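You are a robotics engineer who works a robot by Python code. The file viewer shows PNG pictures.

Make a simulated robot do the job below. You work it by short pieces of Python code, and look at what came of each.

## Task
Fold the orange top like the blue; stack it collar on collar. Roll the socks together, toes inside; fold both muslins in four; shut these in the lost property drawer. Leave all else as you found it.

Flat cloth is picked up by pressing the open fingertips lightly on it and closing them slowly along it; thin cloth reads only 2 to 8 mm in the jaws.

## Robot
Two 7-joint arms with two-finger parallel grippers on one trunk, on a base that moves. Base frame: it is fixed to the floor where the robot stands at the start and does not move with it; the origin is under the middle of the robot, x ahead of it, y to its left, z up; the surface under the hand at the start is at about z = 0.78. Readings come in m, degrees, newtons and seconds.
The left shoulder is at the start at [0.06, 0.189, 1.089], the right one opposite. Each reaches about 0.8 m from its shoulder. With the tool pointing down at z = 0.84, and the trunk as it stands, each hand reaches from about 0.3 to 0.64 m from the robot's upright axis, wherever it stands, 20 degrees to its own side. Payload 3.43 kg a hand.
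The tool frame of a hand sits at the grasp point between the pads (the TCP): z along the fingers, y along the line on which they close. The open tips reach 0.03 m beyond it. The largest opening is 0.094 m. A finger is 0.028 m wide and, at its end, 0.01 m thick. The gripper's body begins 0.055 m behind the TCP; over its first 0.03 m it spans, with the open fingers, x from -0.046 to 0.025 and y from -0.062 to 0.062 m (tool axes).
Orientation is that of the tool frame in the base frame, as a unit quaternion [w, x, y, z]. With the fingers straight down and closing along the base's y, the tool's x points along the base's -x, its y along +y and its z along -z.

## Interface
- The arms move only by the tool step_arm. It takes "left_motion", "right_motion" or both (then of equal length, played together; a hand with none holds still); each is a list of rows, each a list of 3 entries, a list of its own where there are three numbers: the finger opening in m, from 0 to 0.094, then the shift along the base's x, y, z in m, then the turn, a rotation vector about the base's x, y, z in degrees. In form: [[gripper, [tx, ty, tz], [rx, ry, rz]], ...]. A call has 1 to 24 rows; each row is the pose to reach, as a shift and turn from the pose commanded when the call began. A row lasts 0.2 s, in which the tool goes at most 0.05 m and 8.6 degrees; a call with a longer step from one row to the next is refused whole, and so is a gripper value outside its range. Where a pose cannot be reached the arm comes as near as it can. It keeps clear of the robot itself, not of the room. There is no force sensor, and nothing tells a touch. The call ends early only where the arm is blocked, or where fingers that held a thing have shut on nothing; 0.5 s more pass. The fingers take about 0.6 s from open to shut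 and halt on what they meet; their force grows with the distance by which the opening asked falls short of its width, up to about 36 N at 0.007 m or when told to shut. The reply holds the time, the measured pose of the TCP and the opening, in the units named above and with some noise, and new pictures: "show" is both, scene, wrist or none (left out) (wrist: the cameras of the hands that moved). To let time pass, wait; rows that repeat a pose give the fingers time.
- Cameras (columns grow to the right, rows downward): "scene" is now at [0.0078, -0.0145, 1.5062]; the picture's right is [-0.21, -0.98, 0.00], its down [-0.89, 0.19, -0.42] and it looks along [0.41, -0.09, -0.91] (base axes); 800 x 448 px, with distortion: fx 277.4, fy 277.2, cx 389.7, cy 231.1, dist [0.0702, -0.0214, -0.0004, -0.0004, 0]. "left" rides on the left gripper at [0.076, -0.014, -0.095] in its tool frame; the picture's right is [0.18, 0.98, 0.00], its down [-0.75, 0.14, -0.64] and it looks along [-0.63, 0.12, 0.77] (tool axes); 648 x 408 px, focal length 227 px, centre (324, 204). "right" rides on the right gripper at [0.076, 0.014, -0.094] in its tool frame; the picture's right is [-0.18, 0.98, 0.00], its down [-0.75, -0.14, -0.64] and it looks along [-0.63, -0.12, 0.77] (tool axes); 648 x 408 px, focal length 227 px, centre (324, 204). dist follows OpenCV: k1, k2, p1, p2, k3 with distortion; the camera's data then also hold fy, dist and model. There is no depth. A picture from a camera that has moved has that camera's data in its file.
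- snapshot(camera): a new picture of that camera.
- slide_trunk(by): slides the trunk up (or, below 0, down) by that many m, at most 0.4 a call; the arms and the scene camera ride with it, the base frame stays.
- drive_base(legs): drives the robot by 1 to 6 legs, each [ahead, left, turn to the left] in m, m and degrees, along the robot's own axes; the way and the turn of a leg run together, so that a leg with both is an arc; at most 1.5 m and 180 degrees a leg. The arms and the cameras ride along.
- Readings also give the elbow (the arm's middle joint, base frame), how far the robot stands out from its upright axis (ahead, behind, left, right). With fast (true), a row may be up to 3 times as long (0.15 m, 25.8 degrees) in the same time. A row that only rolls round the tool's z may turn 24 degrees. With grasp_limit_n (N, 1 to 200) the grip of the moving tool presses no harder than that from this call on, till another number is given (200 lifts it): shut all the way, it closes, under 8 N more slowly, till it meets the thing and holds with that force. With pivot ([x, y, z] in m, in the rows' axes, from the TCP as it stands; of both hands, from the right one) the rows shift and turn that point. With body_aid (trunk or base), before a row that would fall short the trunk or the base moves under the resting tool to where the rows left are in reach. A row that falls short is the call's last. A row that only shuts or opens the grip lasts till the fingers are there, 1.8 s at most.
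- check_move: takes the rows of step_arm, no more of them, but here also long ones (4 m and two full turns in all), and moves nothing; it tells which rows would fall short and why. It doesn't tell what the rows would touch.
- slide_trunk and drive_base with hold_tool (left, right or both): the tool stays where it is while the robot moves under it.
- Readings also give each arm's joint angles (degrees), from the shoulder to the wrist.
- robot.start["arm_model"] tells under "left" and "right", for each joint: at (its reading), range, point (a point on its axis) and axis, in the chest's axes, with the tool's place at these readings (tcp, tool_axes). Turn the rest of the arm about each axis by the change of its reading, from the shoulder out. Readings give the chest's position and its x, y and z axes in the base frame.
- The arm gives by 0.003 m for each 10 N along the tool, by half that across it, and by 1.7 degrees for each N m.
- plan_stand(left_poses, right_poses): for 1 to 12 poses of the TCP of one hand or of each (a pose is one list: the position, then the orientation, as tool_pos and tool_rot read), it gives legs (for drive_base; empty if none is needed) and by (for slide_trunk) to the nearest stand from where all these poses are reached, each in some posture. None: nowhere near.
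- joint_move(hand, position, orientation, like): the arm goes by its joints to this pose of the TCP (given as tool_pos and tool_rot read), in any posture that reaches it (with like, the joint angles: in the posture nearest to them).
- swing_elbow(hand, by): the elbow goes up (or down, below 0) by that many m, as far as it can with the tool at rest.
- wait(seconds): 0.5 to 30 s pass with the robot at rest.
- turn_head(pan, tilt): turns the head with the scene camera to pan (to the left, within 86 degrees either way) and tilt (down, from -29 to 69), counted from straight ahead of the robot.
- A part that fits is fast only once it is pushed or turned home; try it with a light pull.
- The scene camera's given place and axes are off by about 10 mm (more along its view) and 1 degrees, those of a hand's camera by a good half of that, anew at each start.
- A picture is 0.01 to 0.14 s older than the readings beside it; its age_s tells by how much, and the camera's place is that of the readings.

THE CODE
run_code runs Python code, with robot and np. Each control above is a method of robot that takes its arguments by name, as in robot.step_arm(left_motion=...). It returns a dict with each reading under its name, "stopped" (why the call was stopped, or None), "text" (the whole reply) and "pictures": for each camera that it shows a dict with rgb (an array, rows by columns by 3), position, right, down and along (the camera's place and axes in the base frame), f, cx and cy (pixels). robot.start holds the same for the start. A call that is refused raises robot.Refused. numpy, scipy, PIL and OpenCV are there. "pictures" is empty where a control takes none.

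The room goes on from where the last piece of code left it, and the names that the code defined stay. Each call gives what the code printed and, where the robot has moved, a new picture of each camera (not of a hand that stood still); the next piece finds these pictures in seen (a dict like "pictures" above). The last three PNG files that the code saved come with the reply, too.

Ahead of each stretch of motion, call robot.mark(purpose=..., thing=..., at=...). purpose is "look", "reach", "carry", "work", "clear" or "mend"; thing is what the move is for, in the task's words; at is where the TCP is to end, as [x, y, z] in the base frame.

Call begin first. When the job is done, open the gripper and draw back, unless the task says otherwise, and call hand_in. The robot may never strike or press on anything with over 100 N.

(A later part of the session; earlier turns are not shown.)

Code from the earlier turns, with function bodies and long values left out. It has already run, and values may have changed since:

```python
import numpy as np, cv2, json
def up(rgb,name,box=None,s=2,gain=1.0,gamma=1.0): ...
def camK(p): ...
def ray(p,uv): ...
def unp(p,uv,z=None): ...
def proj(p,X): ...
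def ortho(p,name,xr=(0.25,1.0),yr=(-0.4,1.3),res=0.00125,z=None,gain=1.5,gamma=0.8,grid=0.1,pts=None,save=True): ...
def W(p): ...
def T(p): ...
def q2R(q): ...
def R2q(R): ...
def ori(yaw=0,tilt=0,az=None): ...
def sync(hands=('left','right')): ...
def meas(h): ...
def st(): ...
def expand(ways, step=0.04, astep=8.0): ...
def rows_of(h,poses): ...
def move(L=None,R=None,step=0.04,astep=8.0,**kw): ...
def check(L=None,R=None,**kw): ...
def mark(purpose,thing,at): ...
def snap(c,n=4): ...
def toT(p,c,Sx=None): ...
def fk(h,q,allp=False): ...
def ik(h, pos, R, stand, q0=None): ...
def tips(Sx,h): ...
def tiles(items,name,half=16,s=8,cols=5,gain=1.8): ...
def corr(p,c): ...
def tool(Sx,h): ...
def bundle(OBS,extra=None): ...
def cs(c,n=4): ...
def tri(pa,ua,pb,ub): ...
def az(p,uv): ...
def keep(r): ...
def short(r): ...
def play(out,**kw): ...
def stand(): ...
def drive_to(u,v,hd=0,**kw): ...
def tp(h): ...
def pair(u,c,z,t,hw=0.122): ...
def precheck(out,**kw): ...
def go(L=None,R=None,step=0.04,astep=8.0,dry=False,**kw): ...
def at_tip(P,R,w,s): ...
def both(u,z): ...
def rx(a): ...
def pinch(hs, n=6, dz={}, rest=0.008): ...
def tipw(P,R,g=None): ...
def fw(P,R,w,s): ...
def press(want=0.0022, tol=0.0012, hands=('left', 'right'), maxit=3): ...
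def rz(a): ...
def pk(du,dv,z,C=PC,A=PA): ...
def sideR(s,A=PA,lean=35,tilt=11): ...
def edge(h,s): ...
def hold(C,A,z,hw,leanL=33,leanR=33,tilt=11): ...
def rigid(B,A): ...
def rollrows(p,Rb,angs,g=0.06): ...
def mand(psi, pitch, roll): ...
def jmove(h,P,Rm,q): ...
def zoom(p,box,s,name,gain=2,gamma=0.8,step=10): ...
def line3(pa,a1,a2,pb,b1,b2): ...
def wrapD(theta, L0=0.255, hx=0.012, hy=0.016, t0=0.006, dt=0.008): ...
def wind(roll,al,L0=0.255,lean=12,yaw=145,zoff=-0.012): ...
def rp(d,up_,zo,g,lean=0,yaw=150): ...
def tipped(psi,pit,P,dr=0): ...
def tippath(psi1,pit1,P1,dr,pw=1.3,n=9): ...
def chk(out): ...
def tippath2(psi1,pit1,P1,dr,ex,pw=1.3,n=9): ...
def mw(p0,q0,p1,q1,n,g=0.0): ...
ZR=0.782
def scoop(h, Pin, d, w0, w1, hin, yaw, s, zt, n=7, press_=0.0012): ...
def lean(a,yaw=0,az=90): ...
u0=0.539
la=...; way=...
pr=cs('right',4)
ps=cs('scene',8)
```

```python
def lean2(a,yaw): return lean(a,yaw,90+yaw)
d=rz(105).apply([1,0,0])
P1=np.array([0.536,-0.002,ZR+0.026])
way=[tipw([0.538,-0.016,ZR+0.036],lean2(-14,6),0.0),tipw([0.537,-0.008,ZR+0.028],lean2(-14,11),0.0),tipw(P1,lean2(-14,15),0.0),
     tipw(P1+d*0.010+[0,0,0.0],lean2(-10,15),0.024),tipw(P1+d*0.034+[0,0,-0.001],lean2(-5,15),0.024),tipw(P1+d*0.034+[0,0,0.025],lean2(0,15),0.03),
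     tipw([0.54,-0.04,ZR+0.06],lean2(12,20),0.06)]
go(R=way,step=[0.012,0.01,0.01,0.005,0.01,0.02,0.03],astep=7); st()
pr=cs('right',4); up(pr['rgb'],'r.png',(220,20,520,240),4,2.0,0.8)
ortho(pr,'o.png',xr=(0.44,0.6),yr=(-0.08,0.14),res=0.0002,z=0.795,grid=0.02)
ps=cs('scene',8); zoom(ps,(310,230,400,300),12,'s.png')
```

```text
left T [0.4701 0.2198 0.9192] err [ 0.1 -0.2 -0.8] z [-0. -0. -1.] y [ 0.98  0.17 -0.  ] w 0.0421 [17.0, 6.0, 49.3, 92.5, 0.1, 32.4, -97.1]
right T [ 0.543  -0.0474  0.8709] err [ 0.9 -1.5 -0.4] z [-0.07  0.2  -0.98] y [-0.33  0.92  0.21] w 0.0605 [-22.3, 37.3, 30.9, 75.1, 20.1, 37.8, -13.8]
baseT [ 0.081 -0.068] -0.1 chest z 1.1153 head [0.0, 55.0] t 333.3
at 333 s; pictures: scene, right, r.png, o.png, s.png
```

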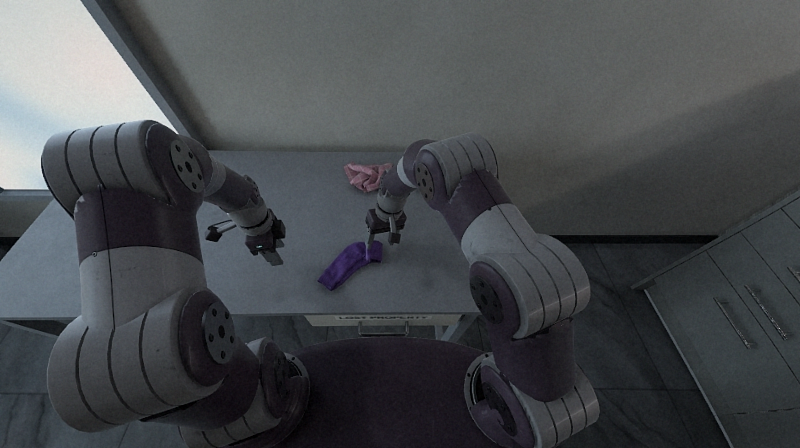

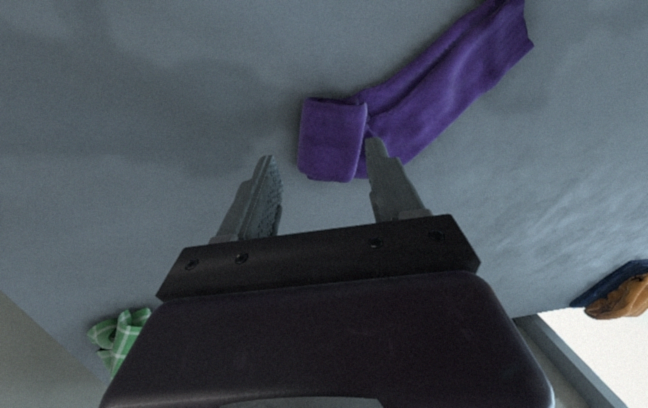

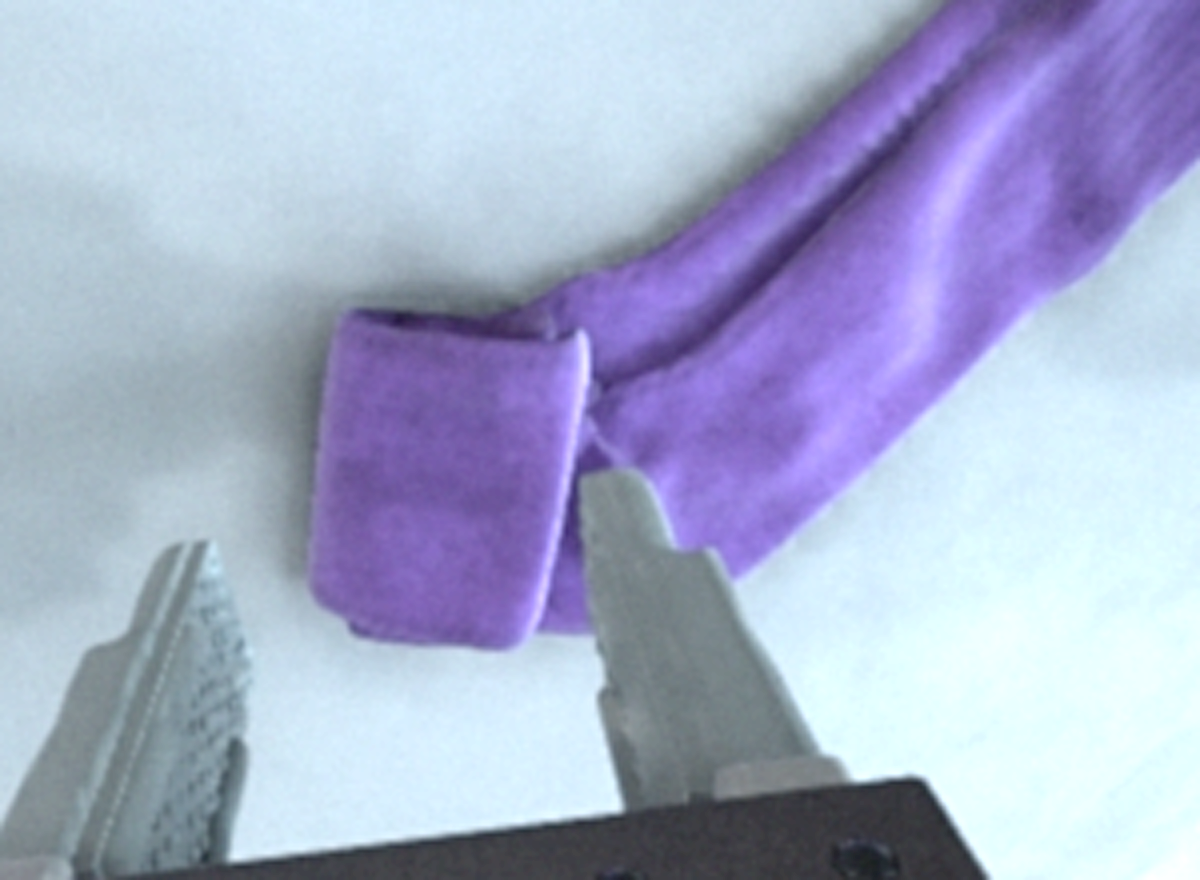

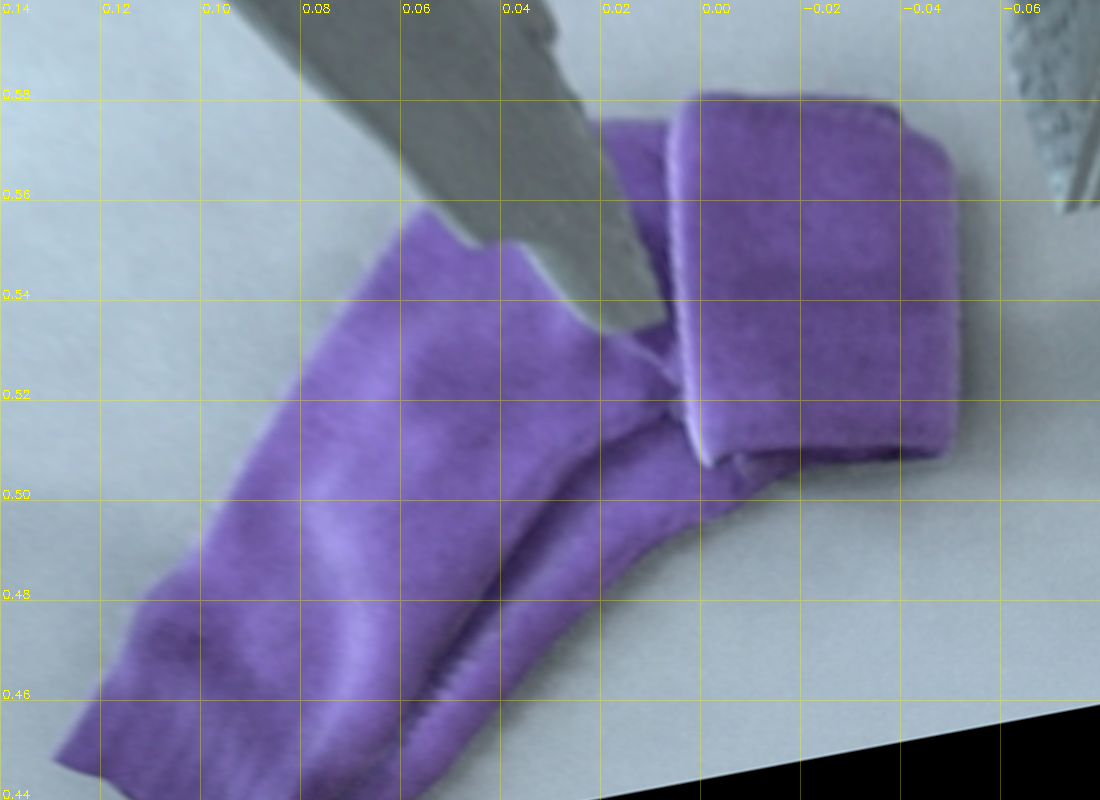

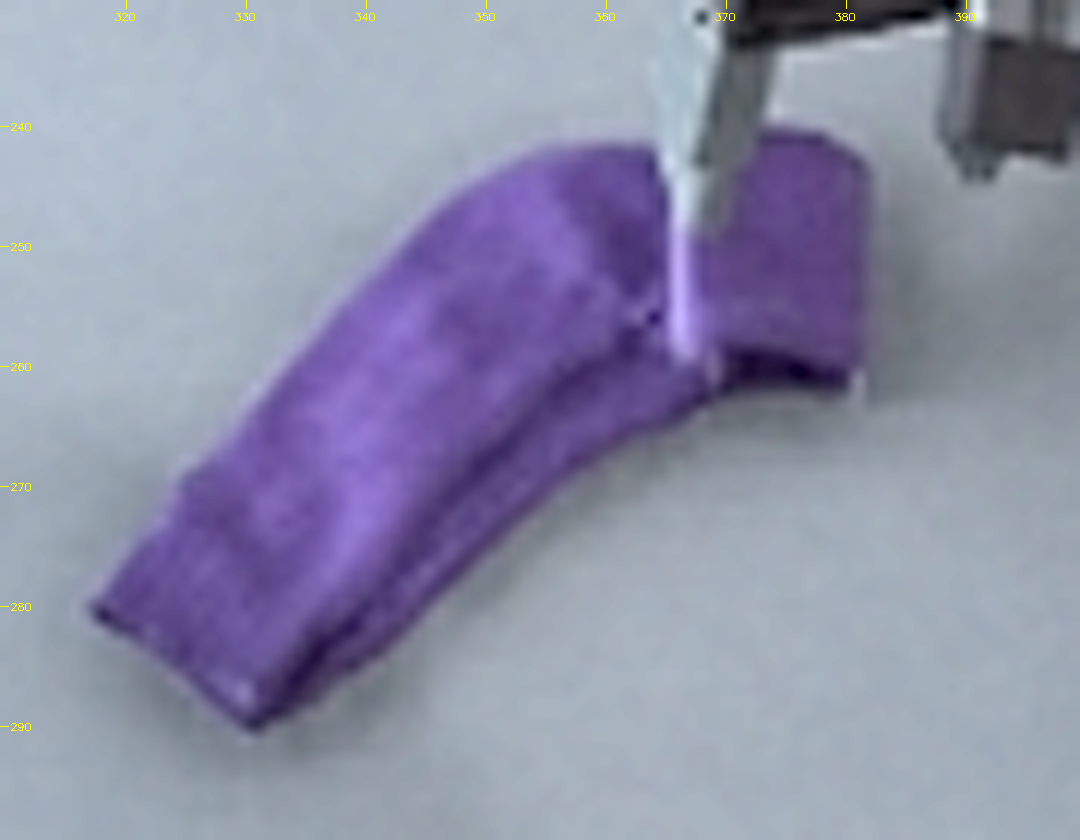

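```python
sc,th=scoop('right',(0.542,-0.019),(0,1),0.048,0.02,0.016,0,1,ZR,n=8); print(th)
mark('reach','socks',sc[0][0])
go(R=[(sc[0][0]+[0,0,0.022],sc[0][1],sc[0][2]),tuple(sc[0])],step=[0.02,0.008])
st()
last=[sc[-1][0]+sc[-1][1].apply([0,0.002,0]),sc[-1][1],0.008]
play({'right':sc[1:]+[last,last]}); st()
pr=cs('right',3); up(pr['rgb'],'r.png',(170,40,470,260),4,2.0,0.8)
ps=cs('scene',8); zoom(ps,(330,225,410,290),12,'s.png')
```

```text
37.90003733536122
left T [0.4695 0.22   0.9197] err [-0.5  0.  -0.3] z [-0. -0. -1.] y [ 0.98  0.17 -0.  ] w 0.0421 [17.0, 6.0, 49.3, 92.4, 0.1, 32.4, -97.1]
right T [ 0.5423 -0.0525  0.8215] err [ 0.3 -1.5  2.3] z [ 0.    0.31 -0.95] y [0.   0.95 0.31] w 0.0481 [-19.6, 39.7, 37.7, 74.4, 39.0, 27.3, -15.1]
baseT [ 0.081 -0.068] -0.1 chest z 1.1158 head [0.0, 55.0] t 334.9
left T [0.4699 0.22   0.9195] err [-0.1  0.  -0.5] z [-0. -0. -1.] y [ 0.98  0.17 -0.  ] w 0.0421 [17.0, 6.0, 49.3, 92.5, 0.1, 32.5, -97.1]
right T [ 0.5426 -0.0452  0.8161] err [ 0.6 -1.4 -0.7] z [-0.    0.62 -0.79] y [0.   0.79 0.62] w 0.0073 [-12.0, 38.1, 51.9, 64.0, 69.1, 40.4, -48.1]
baseT [ 0.081 -0.068] -0.1 chest z 1.1154 head [0.0, 55.0] t 336.8
at 337 s; pictures: scene, right, r.png, s.png
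```

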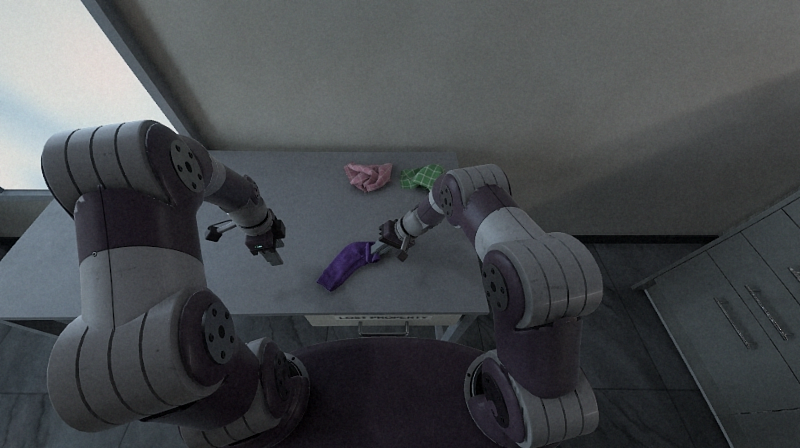

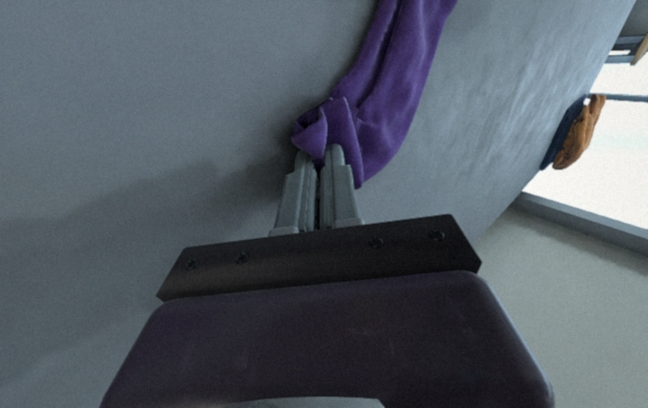

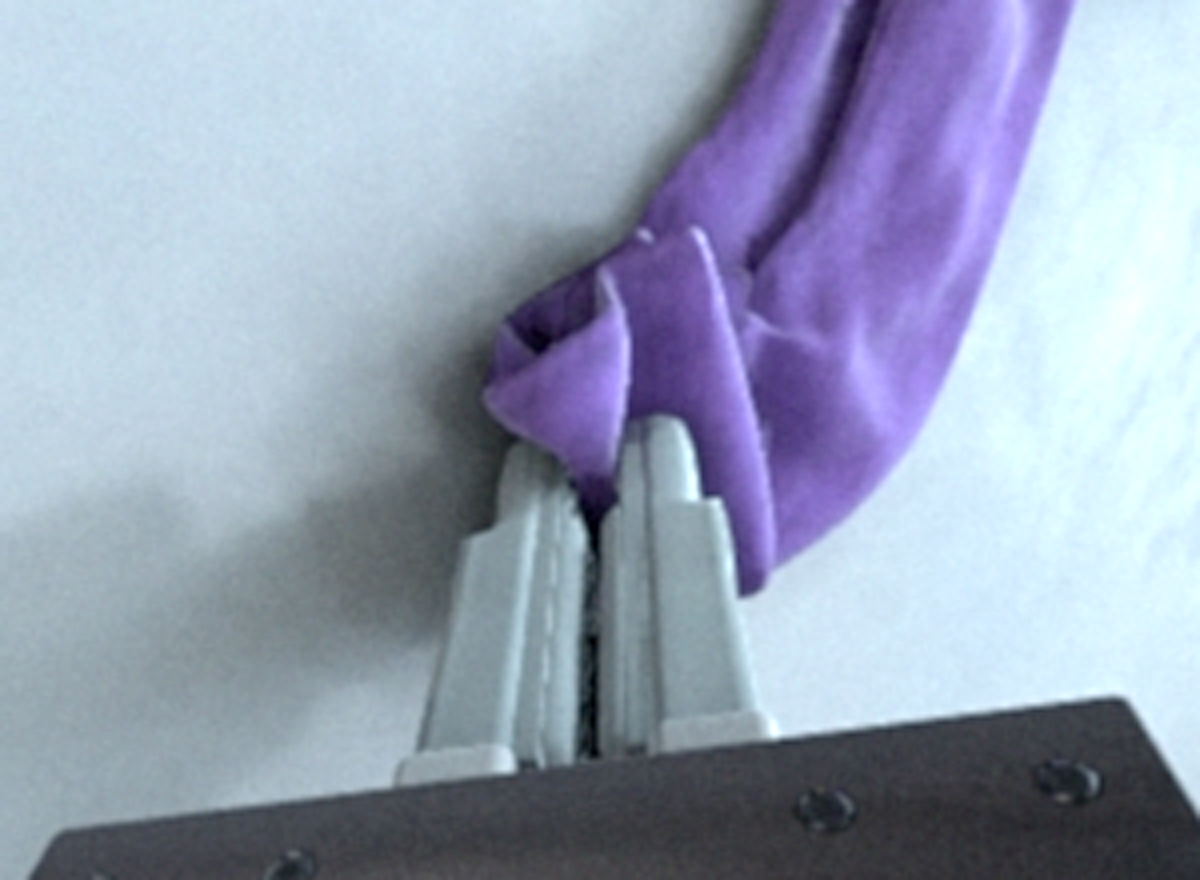

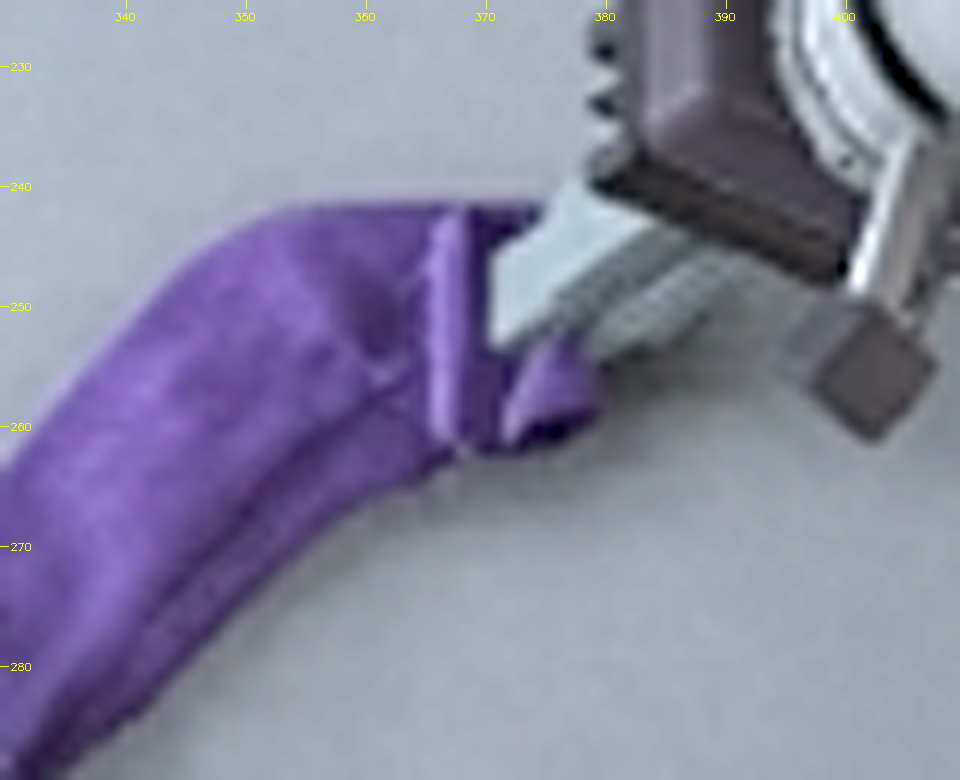

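```python
go(R=[(None,None,0.0),(None,None,0.0)]); st()
d=rz(140).apply([1,0,0]); P1=np.array([0.507,0.046,ZR+0.034])
for la in (-35,-30,-25,-20,-14):
    way=[tipw([0.542,-0.02,ZR+0.028],lean2(30,4),0.0),tipw([0.539,-0.002,ZR+0.048],lean2(12,18),0.0),tipw([0.527,0.02,ZR+0.053],lean2(la*0.3,36),0.0),tipw([0.515,0.036,ZR+0.046],lean2(la*0.75,47),0.0),tipw(P1,lean2(la,50),0.0)]
    if chk(expand({'right':way},0.012,7))[0]: break
print(la)
mark('work','socks',way[-1][0])
go(R=way,step=0.012,astep=7); st()
pr=cs('right',3); up(pr['rgb'],'r.png',(170,40,470,260),4,2.0,0.8)
ps=cs('scene',8); zoom(ps,(310,230,390,295),12,'s.png')
```

```text
left T [0.4699 0.2198 0.9195] err [-0.1 -0.2 -0.5] z [-0. -0. -1.] y [ 0.98  0.17 -0.  ] w 0.0421 [17.0, 6.0, 49.3, 92.4, 0.1, 32.4, -97.1]
right T [ 0.5425 -0.0452  0.8161] err [ 0.5 -1.5 -0.7] z [-0.    0.62 -0.79] y [0.   0.79 0.62] w 0.0073 [-12.0, 38.1, 51.9, 63.9, 69.2, 40.4, -48.2]
baseT [ 0.081 -0.068] -0.1 chest z 1.1155 head [0.0, 55.0] t 342.2
-35
left T [0.47   0.2199 0.9194] err [-0.  -0.1 -0.6] z [-0. -0. -1.] y [ 0.98  0.17 -0.  ] w 0.0421 [16.8, 6.0, 49.3, 92.4, 0.1, 32.5, -96.9]
right T [0.4947 0.0559 0.8404] err [ 0.9 -1.1 -0.2] z [ 0.43 -0.37 -0.82] y [-0.63  0.53 -0.57] w 0.0067 [-56.1, 48.7, 32.8, 62.8, -47.0, 50.9, 41.7]
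baseT [ 0.081 -0.068] -0.1 chest z 1.1155 head [0.0, 55.0] t 346.0
at 346 s; pictures: scene, right, r.png, s.png
```

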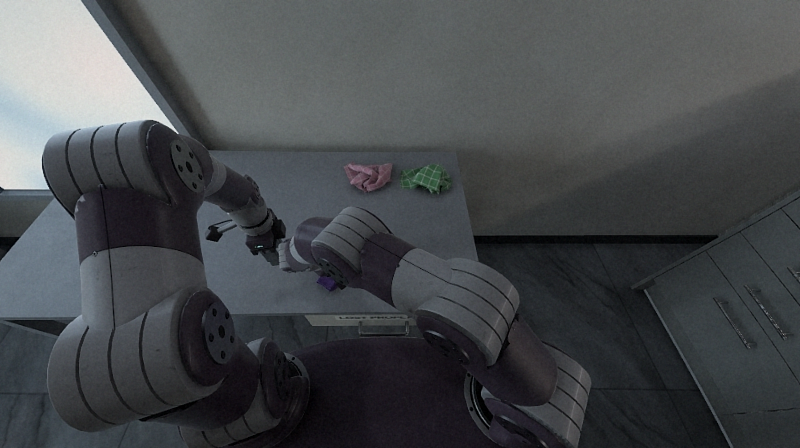

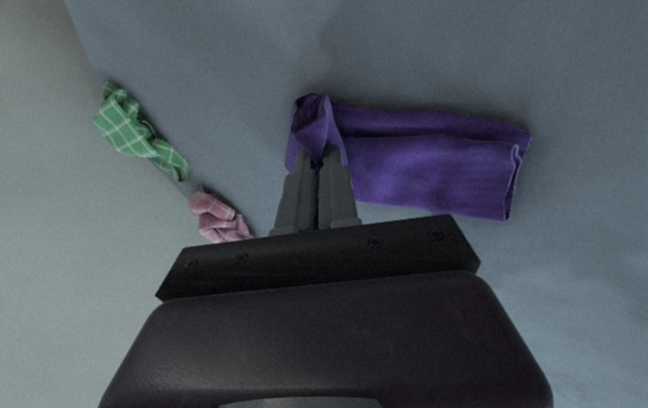

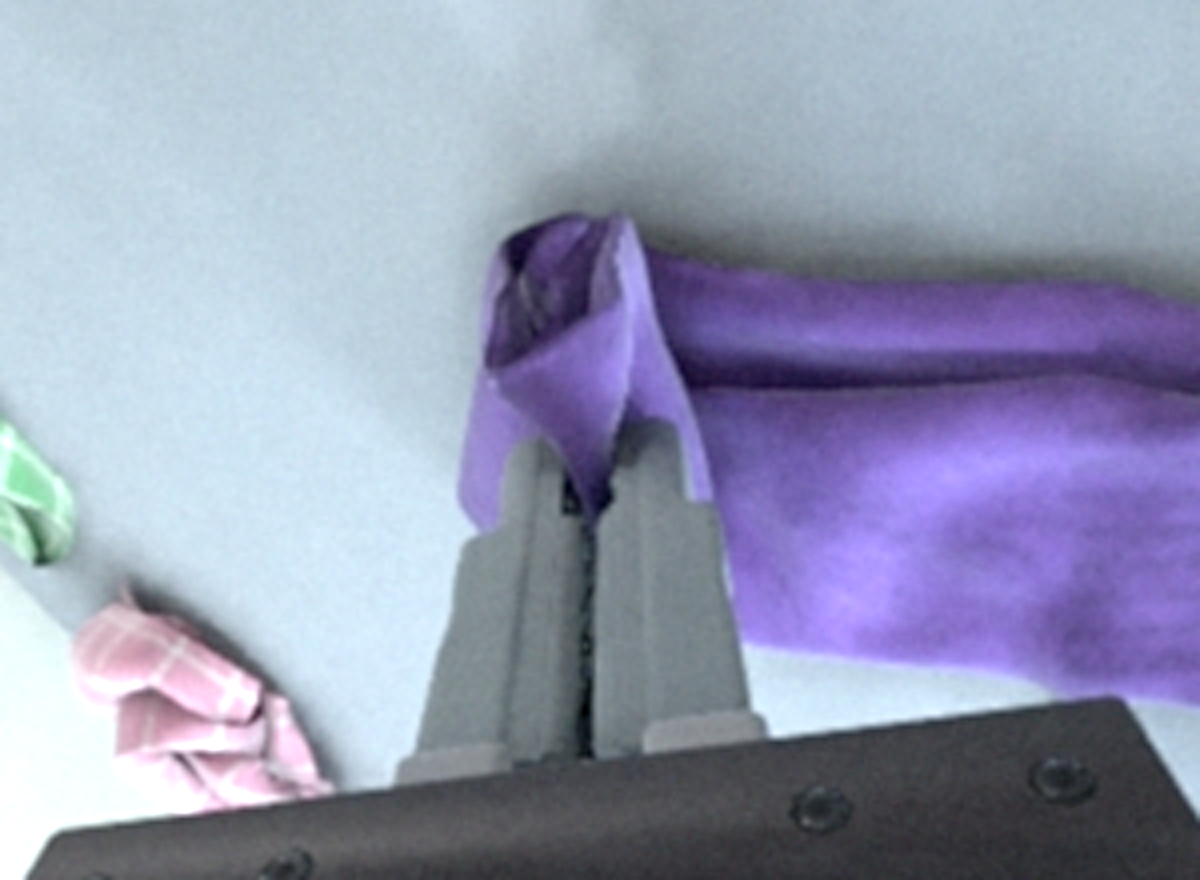

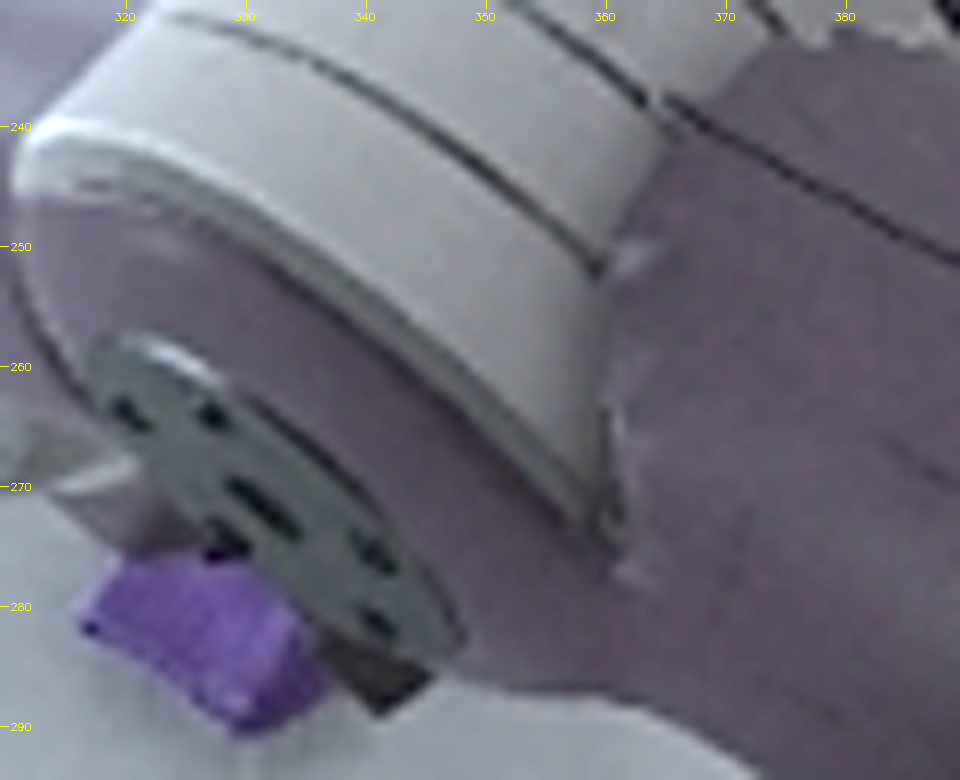

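```python
P2=P1+d*0.005+[0,0,-0.006]
way=[tipw(P2,lean2(-35,50),0.0),tipw(P2+d*0.009+[0,0,-0.001],lean2(-30,50),0.024),tipw(P2+d*0.032+[0,0,0.001],lean2(-18,50),0.024),tipw(P2+d*0.032+[0,0,0.026],lean2(-10,50),0.03),
     tipw(P2-d*0.025+[0,0,0.04],lean2(14,50),0.065)]
go(R=way,L=[None,None,([0.47,0.26,0.93],),([0.47,0.3,0.94],),None],step=[0.01,0.005,0.012,0.02,0.03],astep=7); st()
pr=cs('right',4); up(pr['rgb'],'r.png',(220,20,520,240),4,2.0,0.8)
ortho(pr,'o.png',xr=(0.40,0.6),yr=(-0.06,0.16),res=0.0002,z=0.80,grid=0.02)
ps=cs('scene',8); zoom(ps,(310,230,400,300),12,'s.png')
```

```text
left T [0.4696 0.3005 0.9393] err [-0.4  0.5 -0.7] z [-0. -0. -1.] y [ 0.98  0.17 -0.  ] w 0.0421 [28.9, 9.6, 44.9, 87.1, 0.0, 38.6, -108.9]
right T [0.5278 0.0273 0.8788] err [-0.  -1.1 -0.3] z [-0.18  0.16 -0.97] y [-0.74  0.62  0.24] w 0.0651 [-30.8, 46.1, 24.0, 65.4, 17.3, 50.3, -31.0]
baseT [ 0.081 -0.068] -0.1 chest z 1.1155 head [0.0, 55.0] t 349.3
at 349 s; pictures: scene, right, left, r.png, o.png, s.png
```

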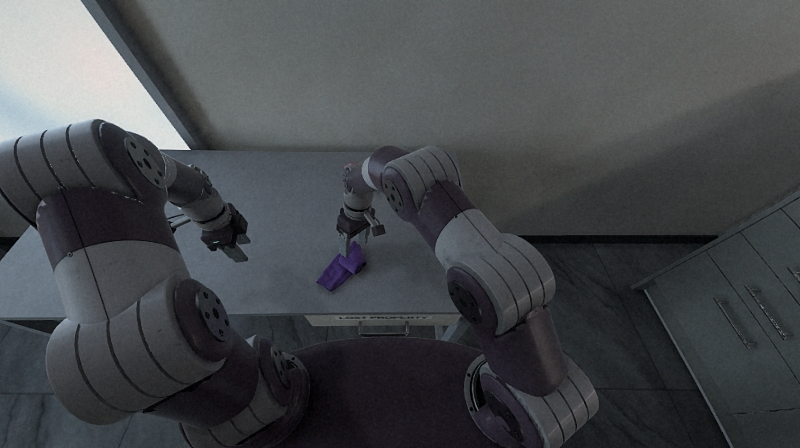

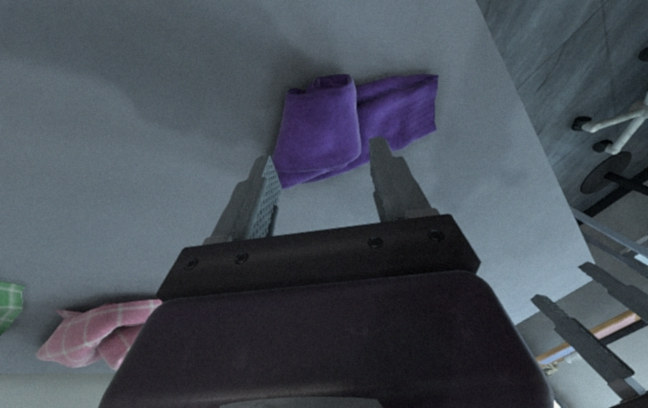

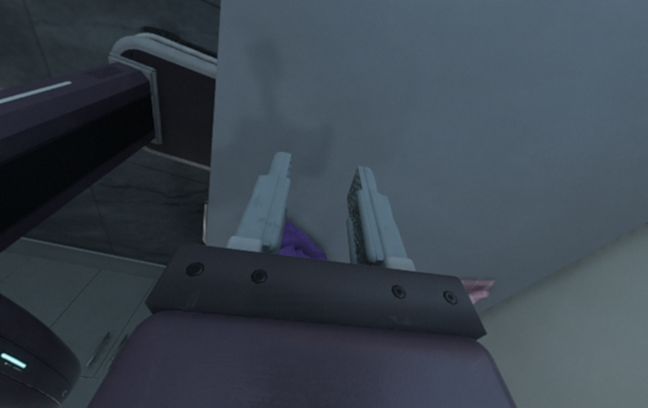

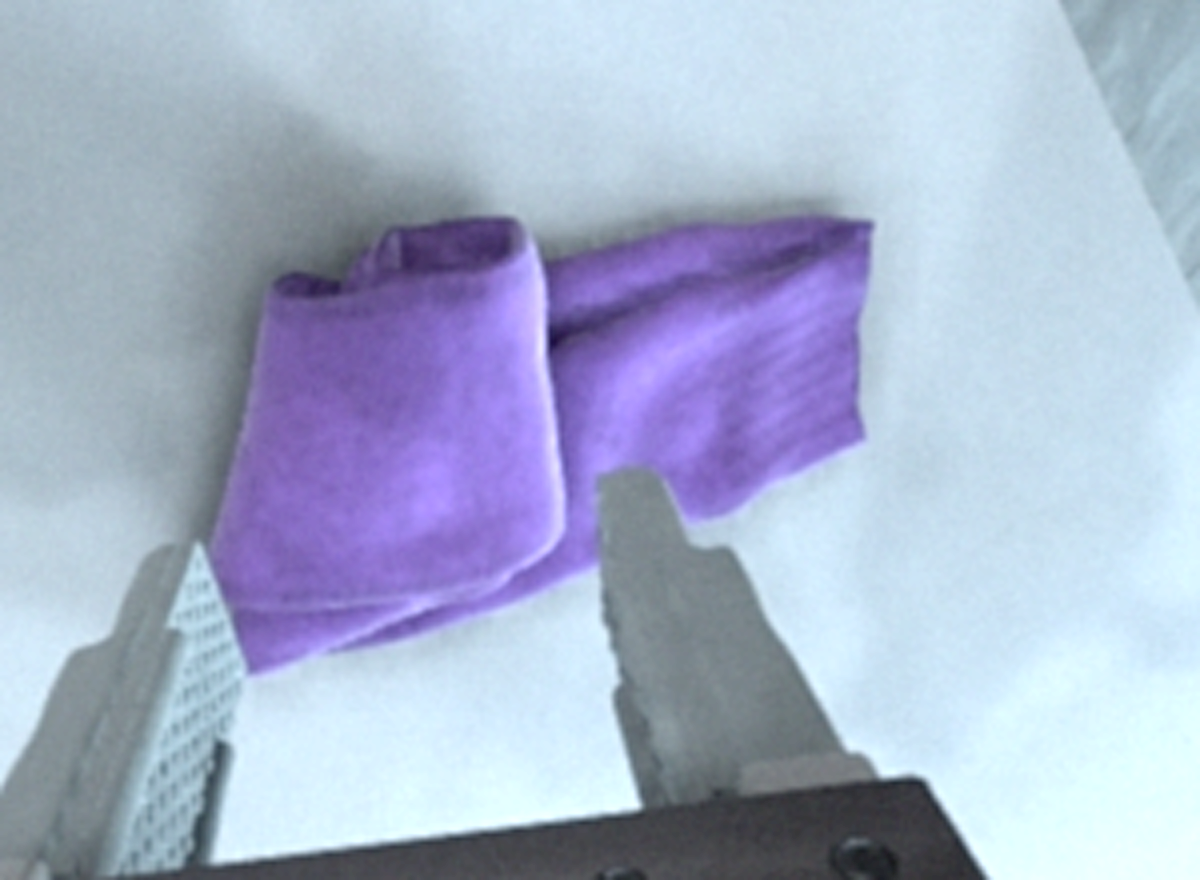

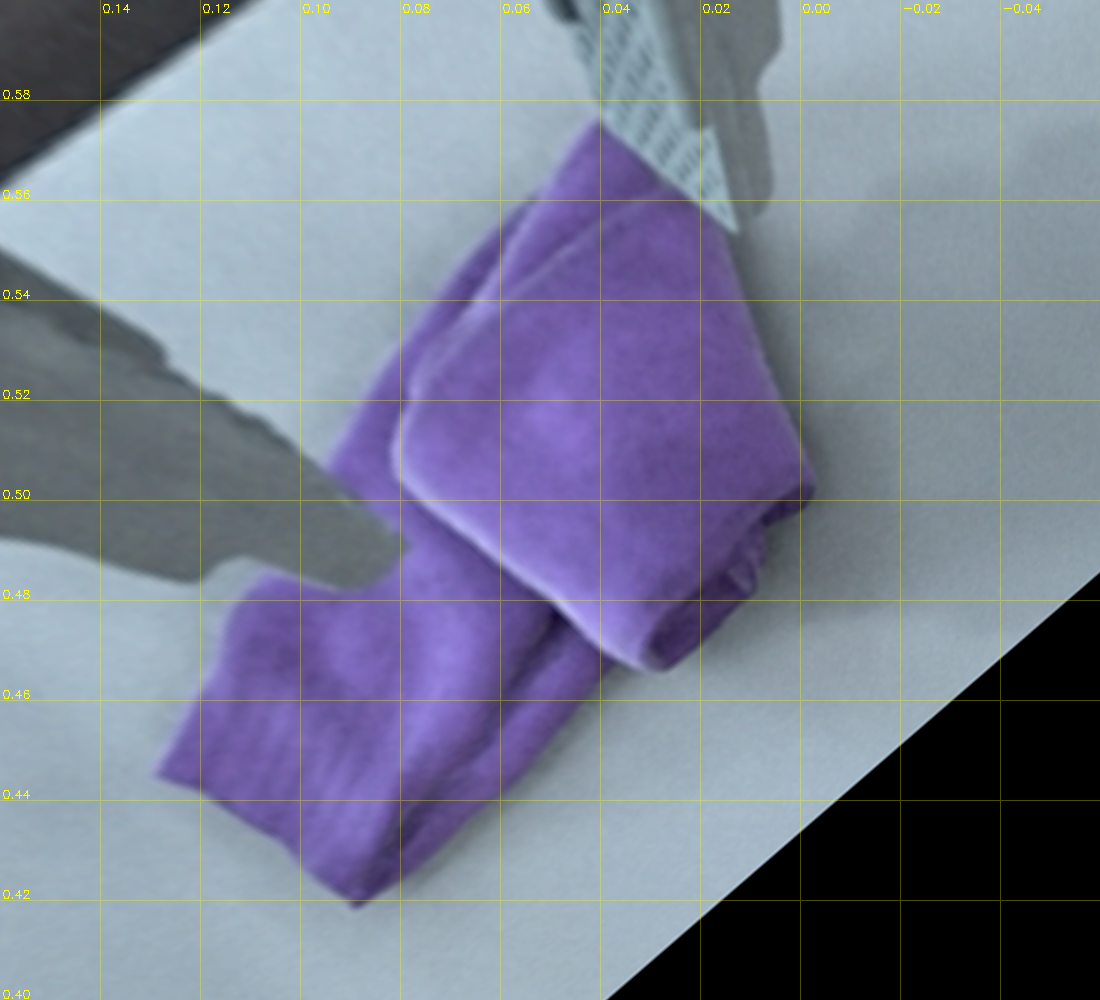

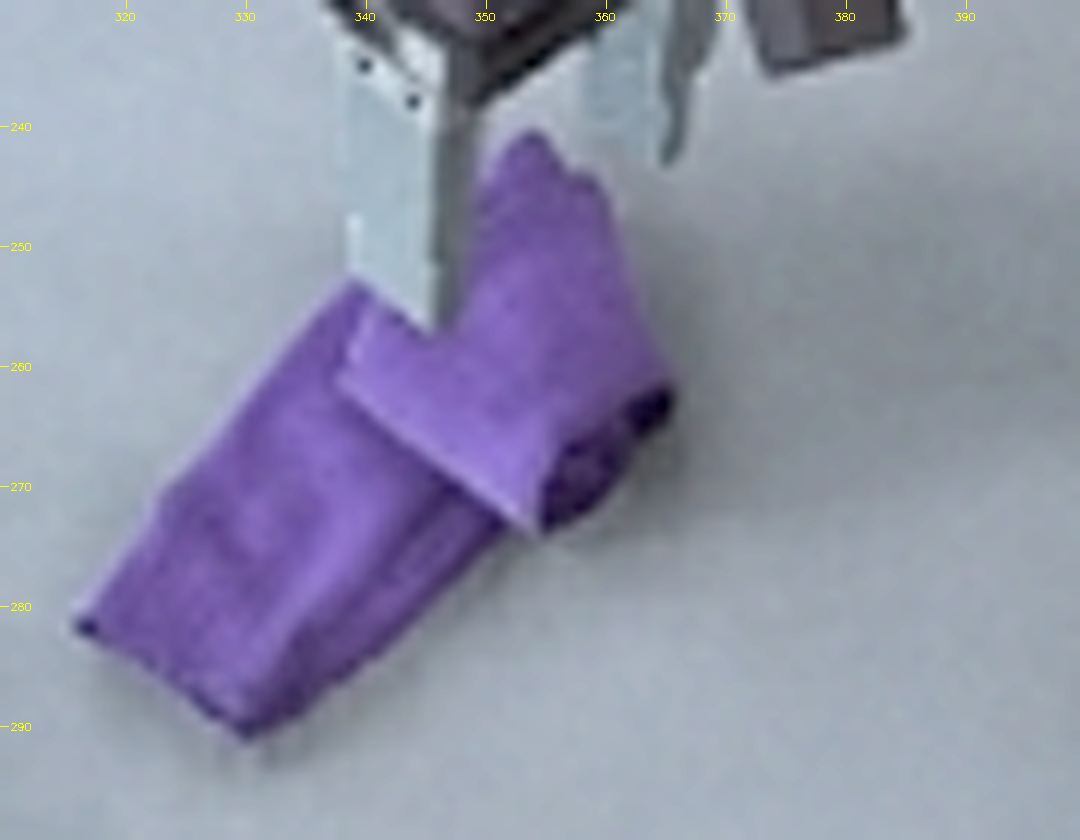

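```python
def lastflip(yw,la):
    dd=rz(90+yw).apply([1,0,0]); Pin=np.array([0.533,0.014,0])+dd*0.031
    sc,th=scoop('right',Pin,dd,0.05,0.022,0.018,yw,1,ZR,n=8)
    P1=np.array([0.458,0.082,ZR+0.036])
    way=[tipw([Pin[0],Pin[1],ZR+0.03],lean2(th*0.75,yw+2),0.0),tipw([0.508,0.052,ZR+0.05],lean2(10,yw*0.6+20),0.0),tipw([0.488,0.062,ZR+0.057],lean2(la*0.3,44),0.0),tipw([0.47,0.073,ZR+0.05],lean2(la*0.75,50),0.0),tipw(P1,lean2(la,50),0.0)]
    return sc,th,way
for yw in (25,18,10):
    for la in (-40,):
        sc,th,way=lastflip(yw,la)
        out=expand({'right':[(sc[0][0]+[0,0,0.022],sc[0][1],sc[0][2])]+[tuple(x) for x in sc[::3]]+[tuple(sc[-1])]+way},0.03,8); ok,tx=chk(out)
        print(yw,la,round(th),len(out['right']),ok,tx[:200])
```

```text
25 -40 40 22 True every row is in reach
18 -40 40 24 False right hand would fall short: row 24 (row 24: joint 6 at its end (1 is at the shoulder); short by 0.003 m and 1.0 degrees; another posture of the arm reaches the last pose; with body_aid the robot look
10 -40 40 26 False right hand would fall short: row 24 (row 24: joint 6 at its end (1 is at the shoulder); short by 0.003 m and 1.0 degrees; another posture of the arm reaches the last pose; with body_aid the robot look
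at 349 s; pictures: scene
```

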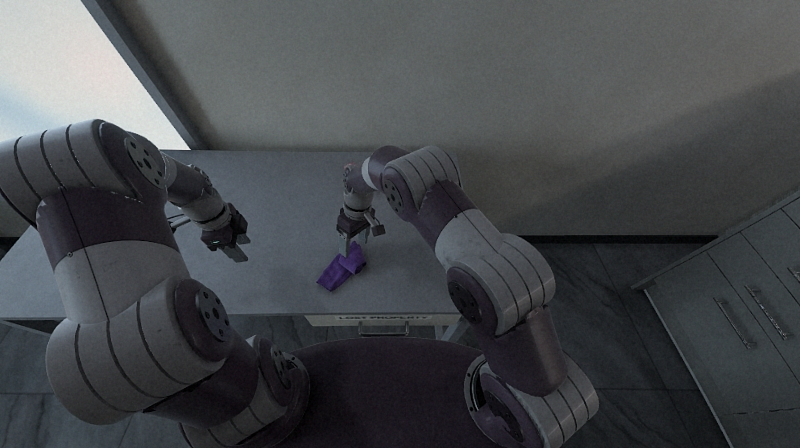

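```python
sc,th,way=lastflip(25,-33)
mark('reach','socks',sc[0][0])
go(R=[(sc[0][0]+[0,0,0.024],sc[0][1],sc[0][2]),tuple(sc[0])],step=[0.02,0.008])
last=[sc[-1][0]+sc[-1][1].apply([0,0.002,0]),sc[-1][1],0.0]
play({'right':sc[1:]+[last,last]}); st()
pr=cs('right',3); up(pr['rgb'],'r0.png',(170,40,470,260),4,2.0,0.8)
mark('work','socks',way[-1][0])
go(R=way,step=0.012,astep=7); st()
pr=cs('right',3); up(pr['rgb'],'r.png',(170,40,470,260),4,2.0,0.8)
```

```text
left T [0.4699 0.3002 0.9392] err [-0.1  0.2 -0.8] z [-0. -0. -1.] y [ 0.98  0.17 -0.  ] w 0.0421 [28.8, 9.7, 44.9, 87.0, 0.0, 38.6, -108.9]
right T [0.5318 0.0177 0.817 ] err [ 0.9 -0.7 -0.3] z [-0.27  0.58 -0.77] y [-0.32  0.69  0.64] w 0.0078 [-19.2, 55.0, 31.8, 59.5, 53.1, 53.1, -46.2]
baseT [ 0.081 -0.068] -0.1 chest z 1.1153 head [0.0, 55.0] t 353.3
left T [0.47   0.3004 0.939 ] err [-0.   0.4 -1. ] z [-0. -0. -1.] y [ 0.98  0.17 -0.  ] w 0.0421 [28.7, 9.7, 44.8, 87.0, -0.1, 38.6, -108.7]
right T [0.4463 0.0916 0.8434] err [ 0.8 -0.9  0.2] z [ 0.42 -0.35 -0.84] y [-0.64  0.54 -0.54] w 0.0073 [-62.6, 49.7, 29.3, 65.0, -42.1, 52.3, 43.8]
baseT [ 0.081 -0.068] -0.1 chest z 1.1153 head [0.0, 55.0] t 357.1
at 357 s; pictures: scene, right, r0.png, r.png
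```

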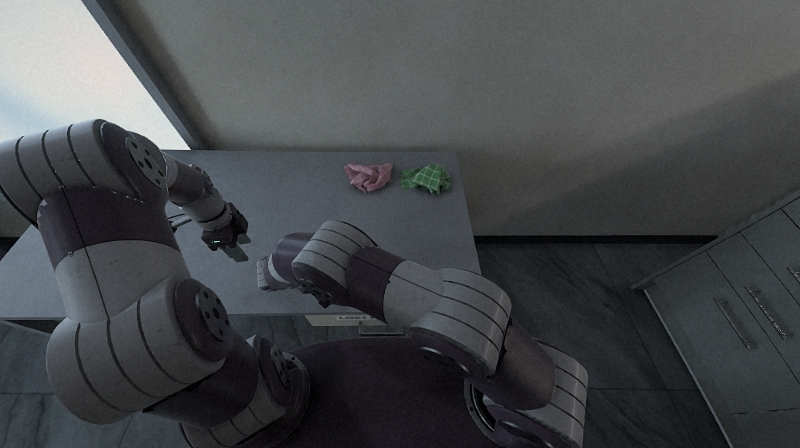

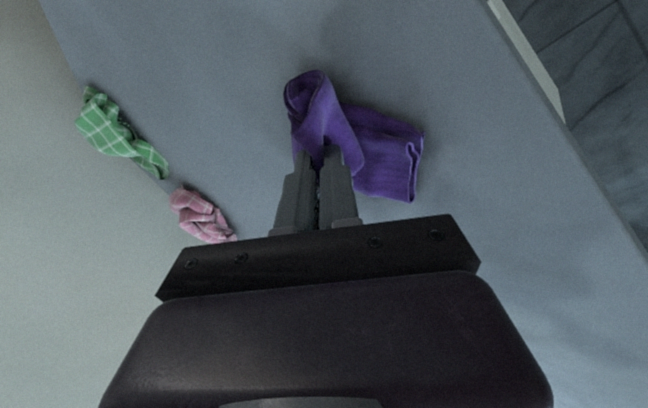

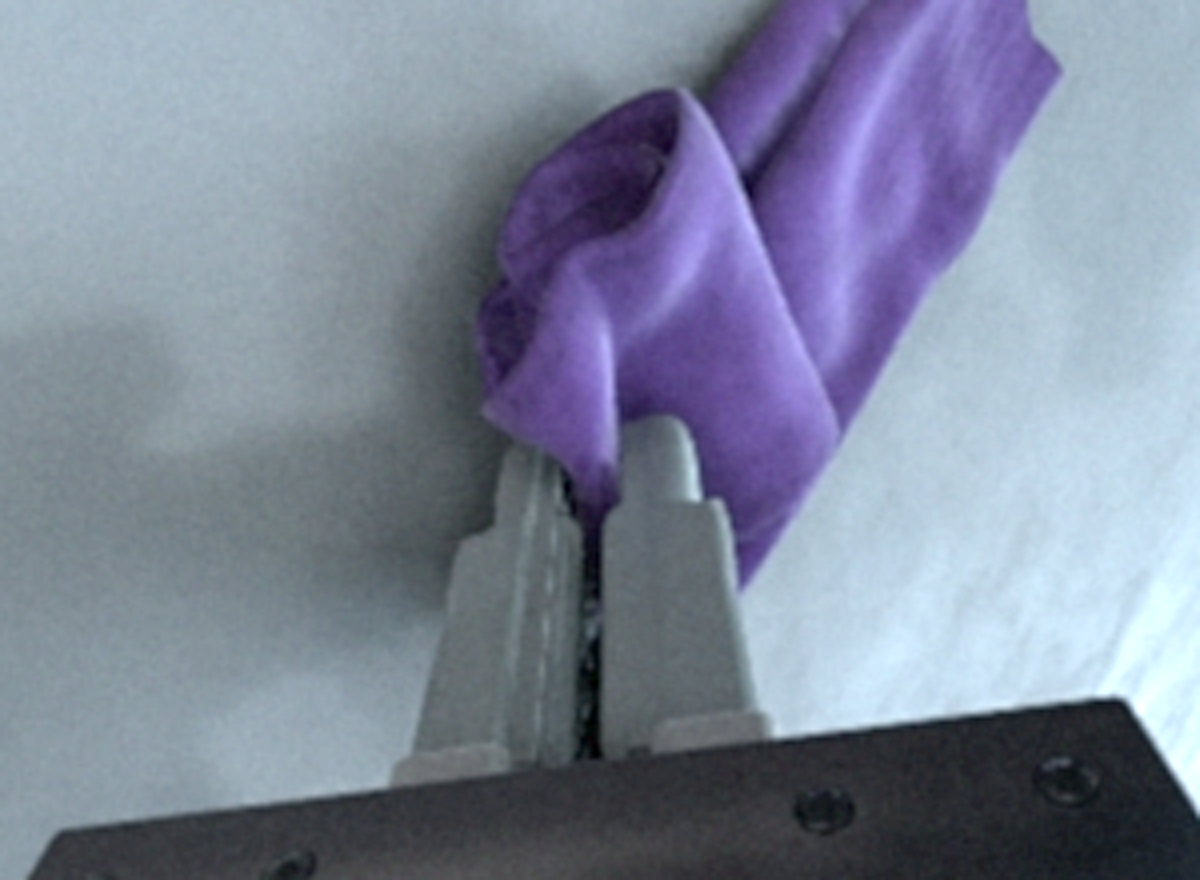

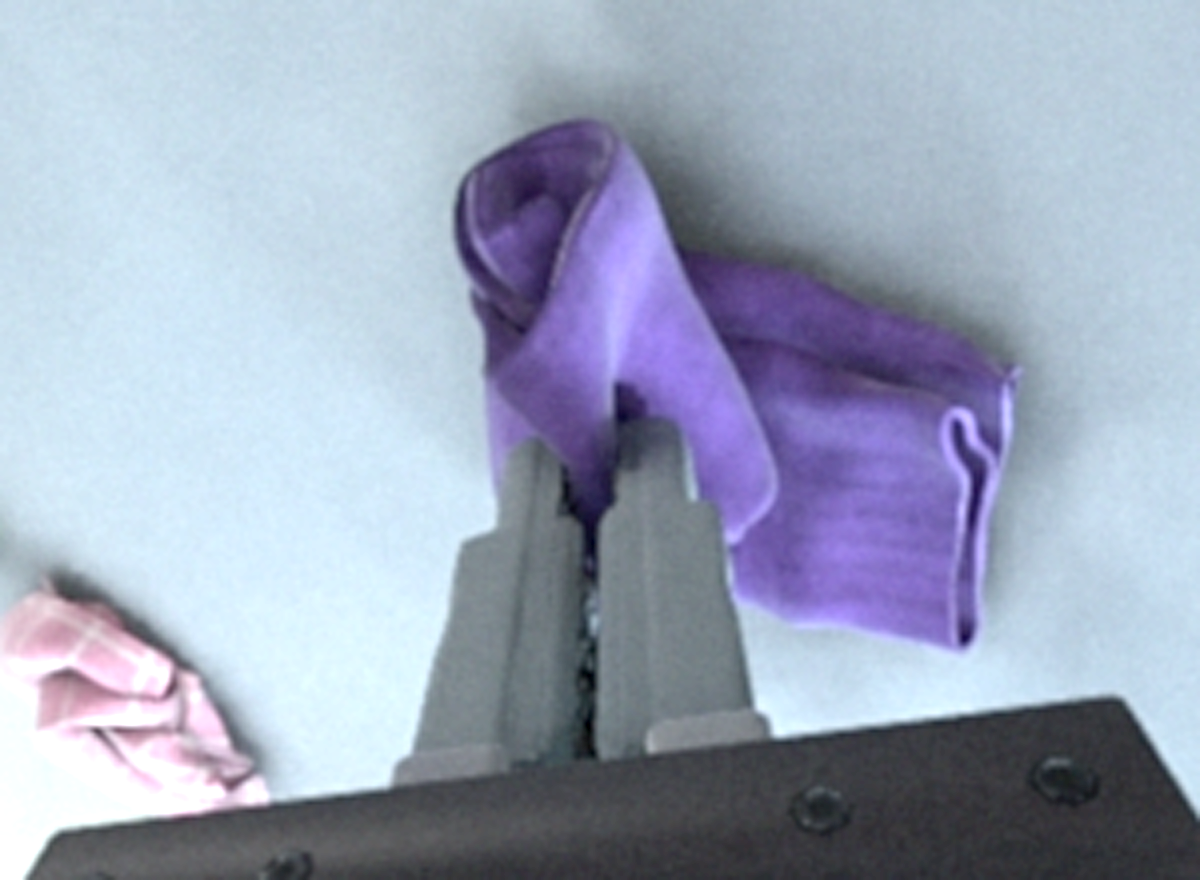

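```python
P2=np.array([0.448,0.100,ZR+0.031]); d=rz(150).apply([1,0,0])
way=[tipw([0.455,0.092,ZR+0.038],lean2(-33,62),0.0),tipw(P2,lean2(-36,70),0.0),tipw(P2+d*0.009,lean2(-33,70),0.024),tipw(P2+d*0.03+[0,0,0.001],lean2(-22,70),0.024),tipw(P2+d*0.03+[0,0,0.026],lean2(-14,65),0.03),
     tipw([0.475,0.05,ZR+0.09],ori(45,0),0.05)]
go(R=way,step=[0.01,0.01,0.005,0.012,0.02,0.03],astep=7); st()
pr=cs('right',4); up(pr['rgb'],'r.png',(220,20,520,240),4,2.0,0.8)
ortho(pr,'o.png',xr=(0.38,0.54),yr=(0.0,0.18),res=0.0002,z=0.80,grid=0.02)
ps=cs('scene',8); zoom(ps,(300,245,380,305),12,'s.png')
```

```text
left T [0.4703 0.2993 0.9393] err [ 0.3 -0.7 -0.7] z [-0. -0. -1.] y [ 0.98  0.17 -0.  ] w 0.0421 [28.8, 9.7, 44.9, 87.0, 0.0, 38.6, -108.8]
right T [0.4755 0.0484 0.9017] err [ 0.5 -1.6 -0.3] z [-0.01  0.   -1.  ] y [-0.71  0.71  0.01] w 0.0497 [-42.6, 36.4, 23.7, 79.8, 0.4, 40.1, -2.6]
baseT [ 0.081 -0.068] -0.1 chest z 1.1154 head [0.0, 55.0] t 360.4
at 360 s; pictures: scene, right, r.png, o.png, s.png
```

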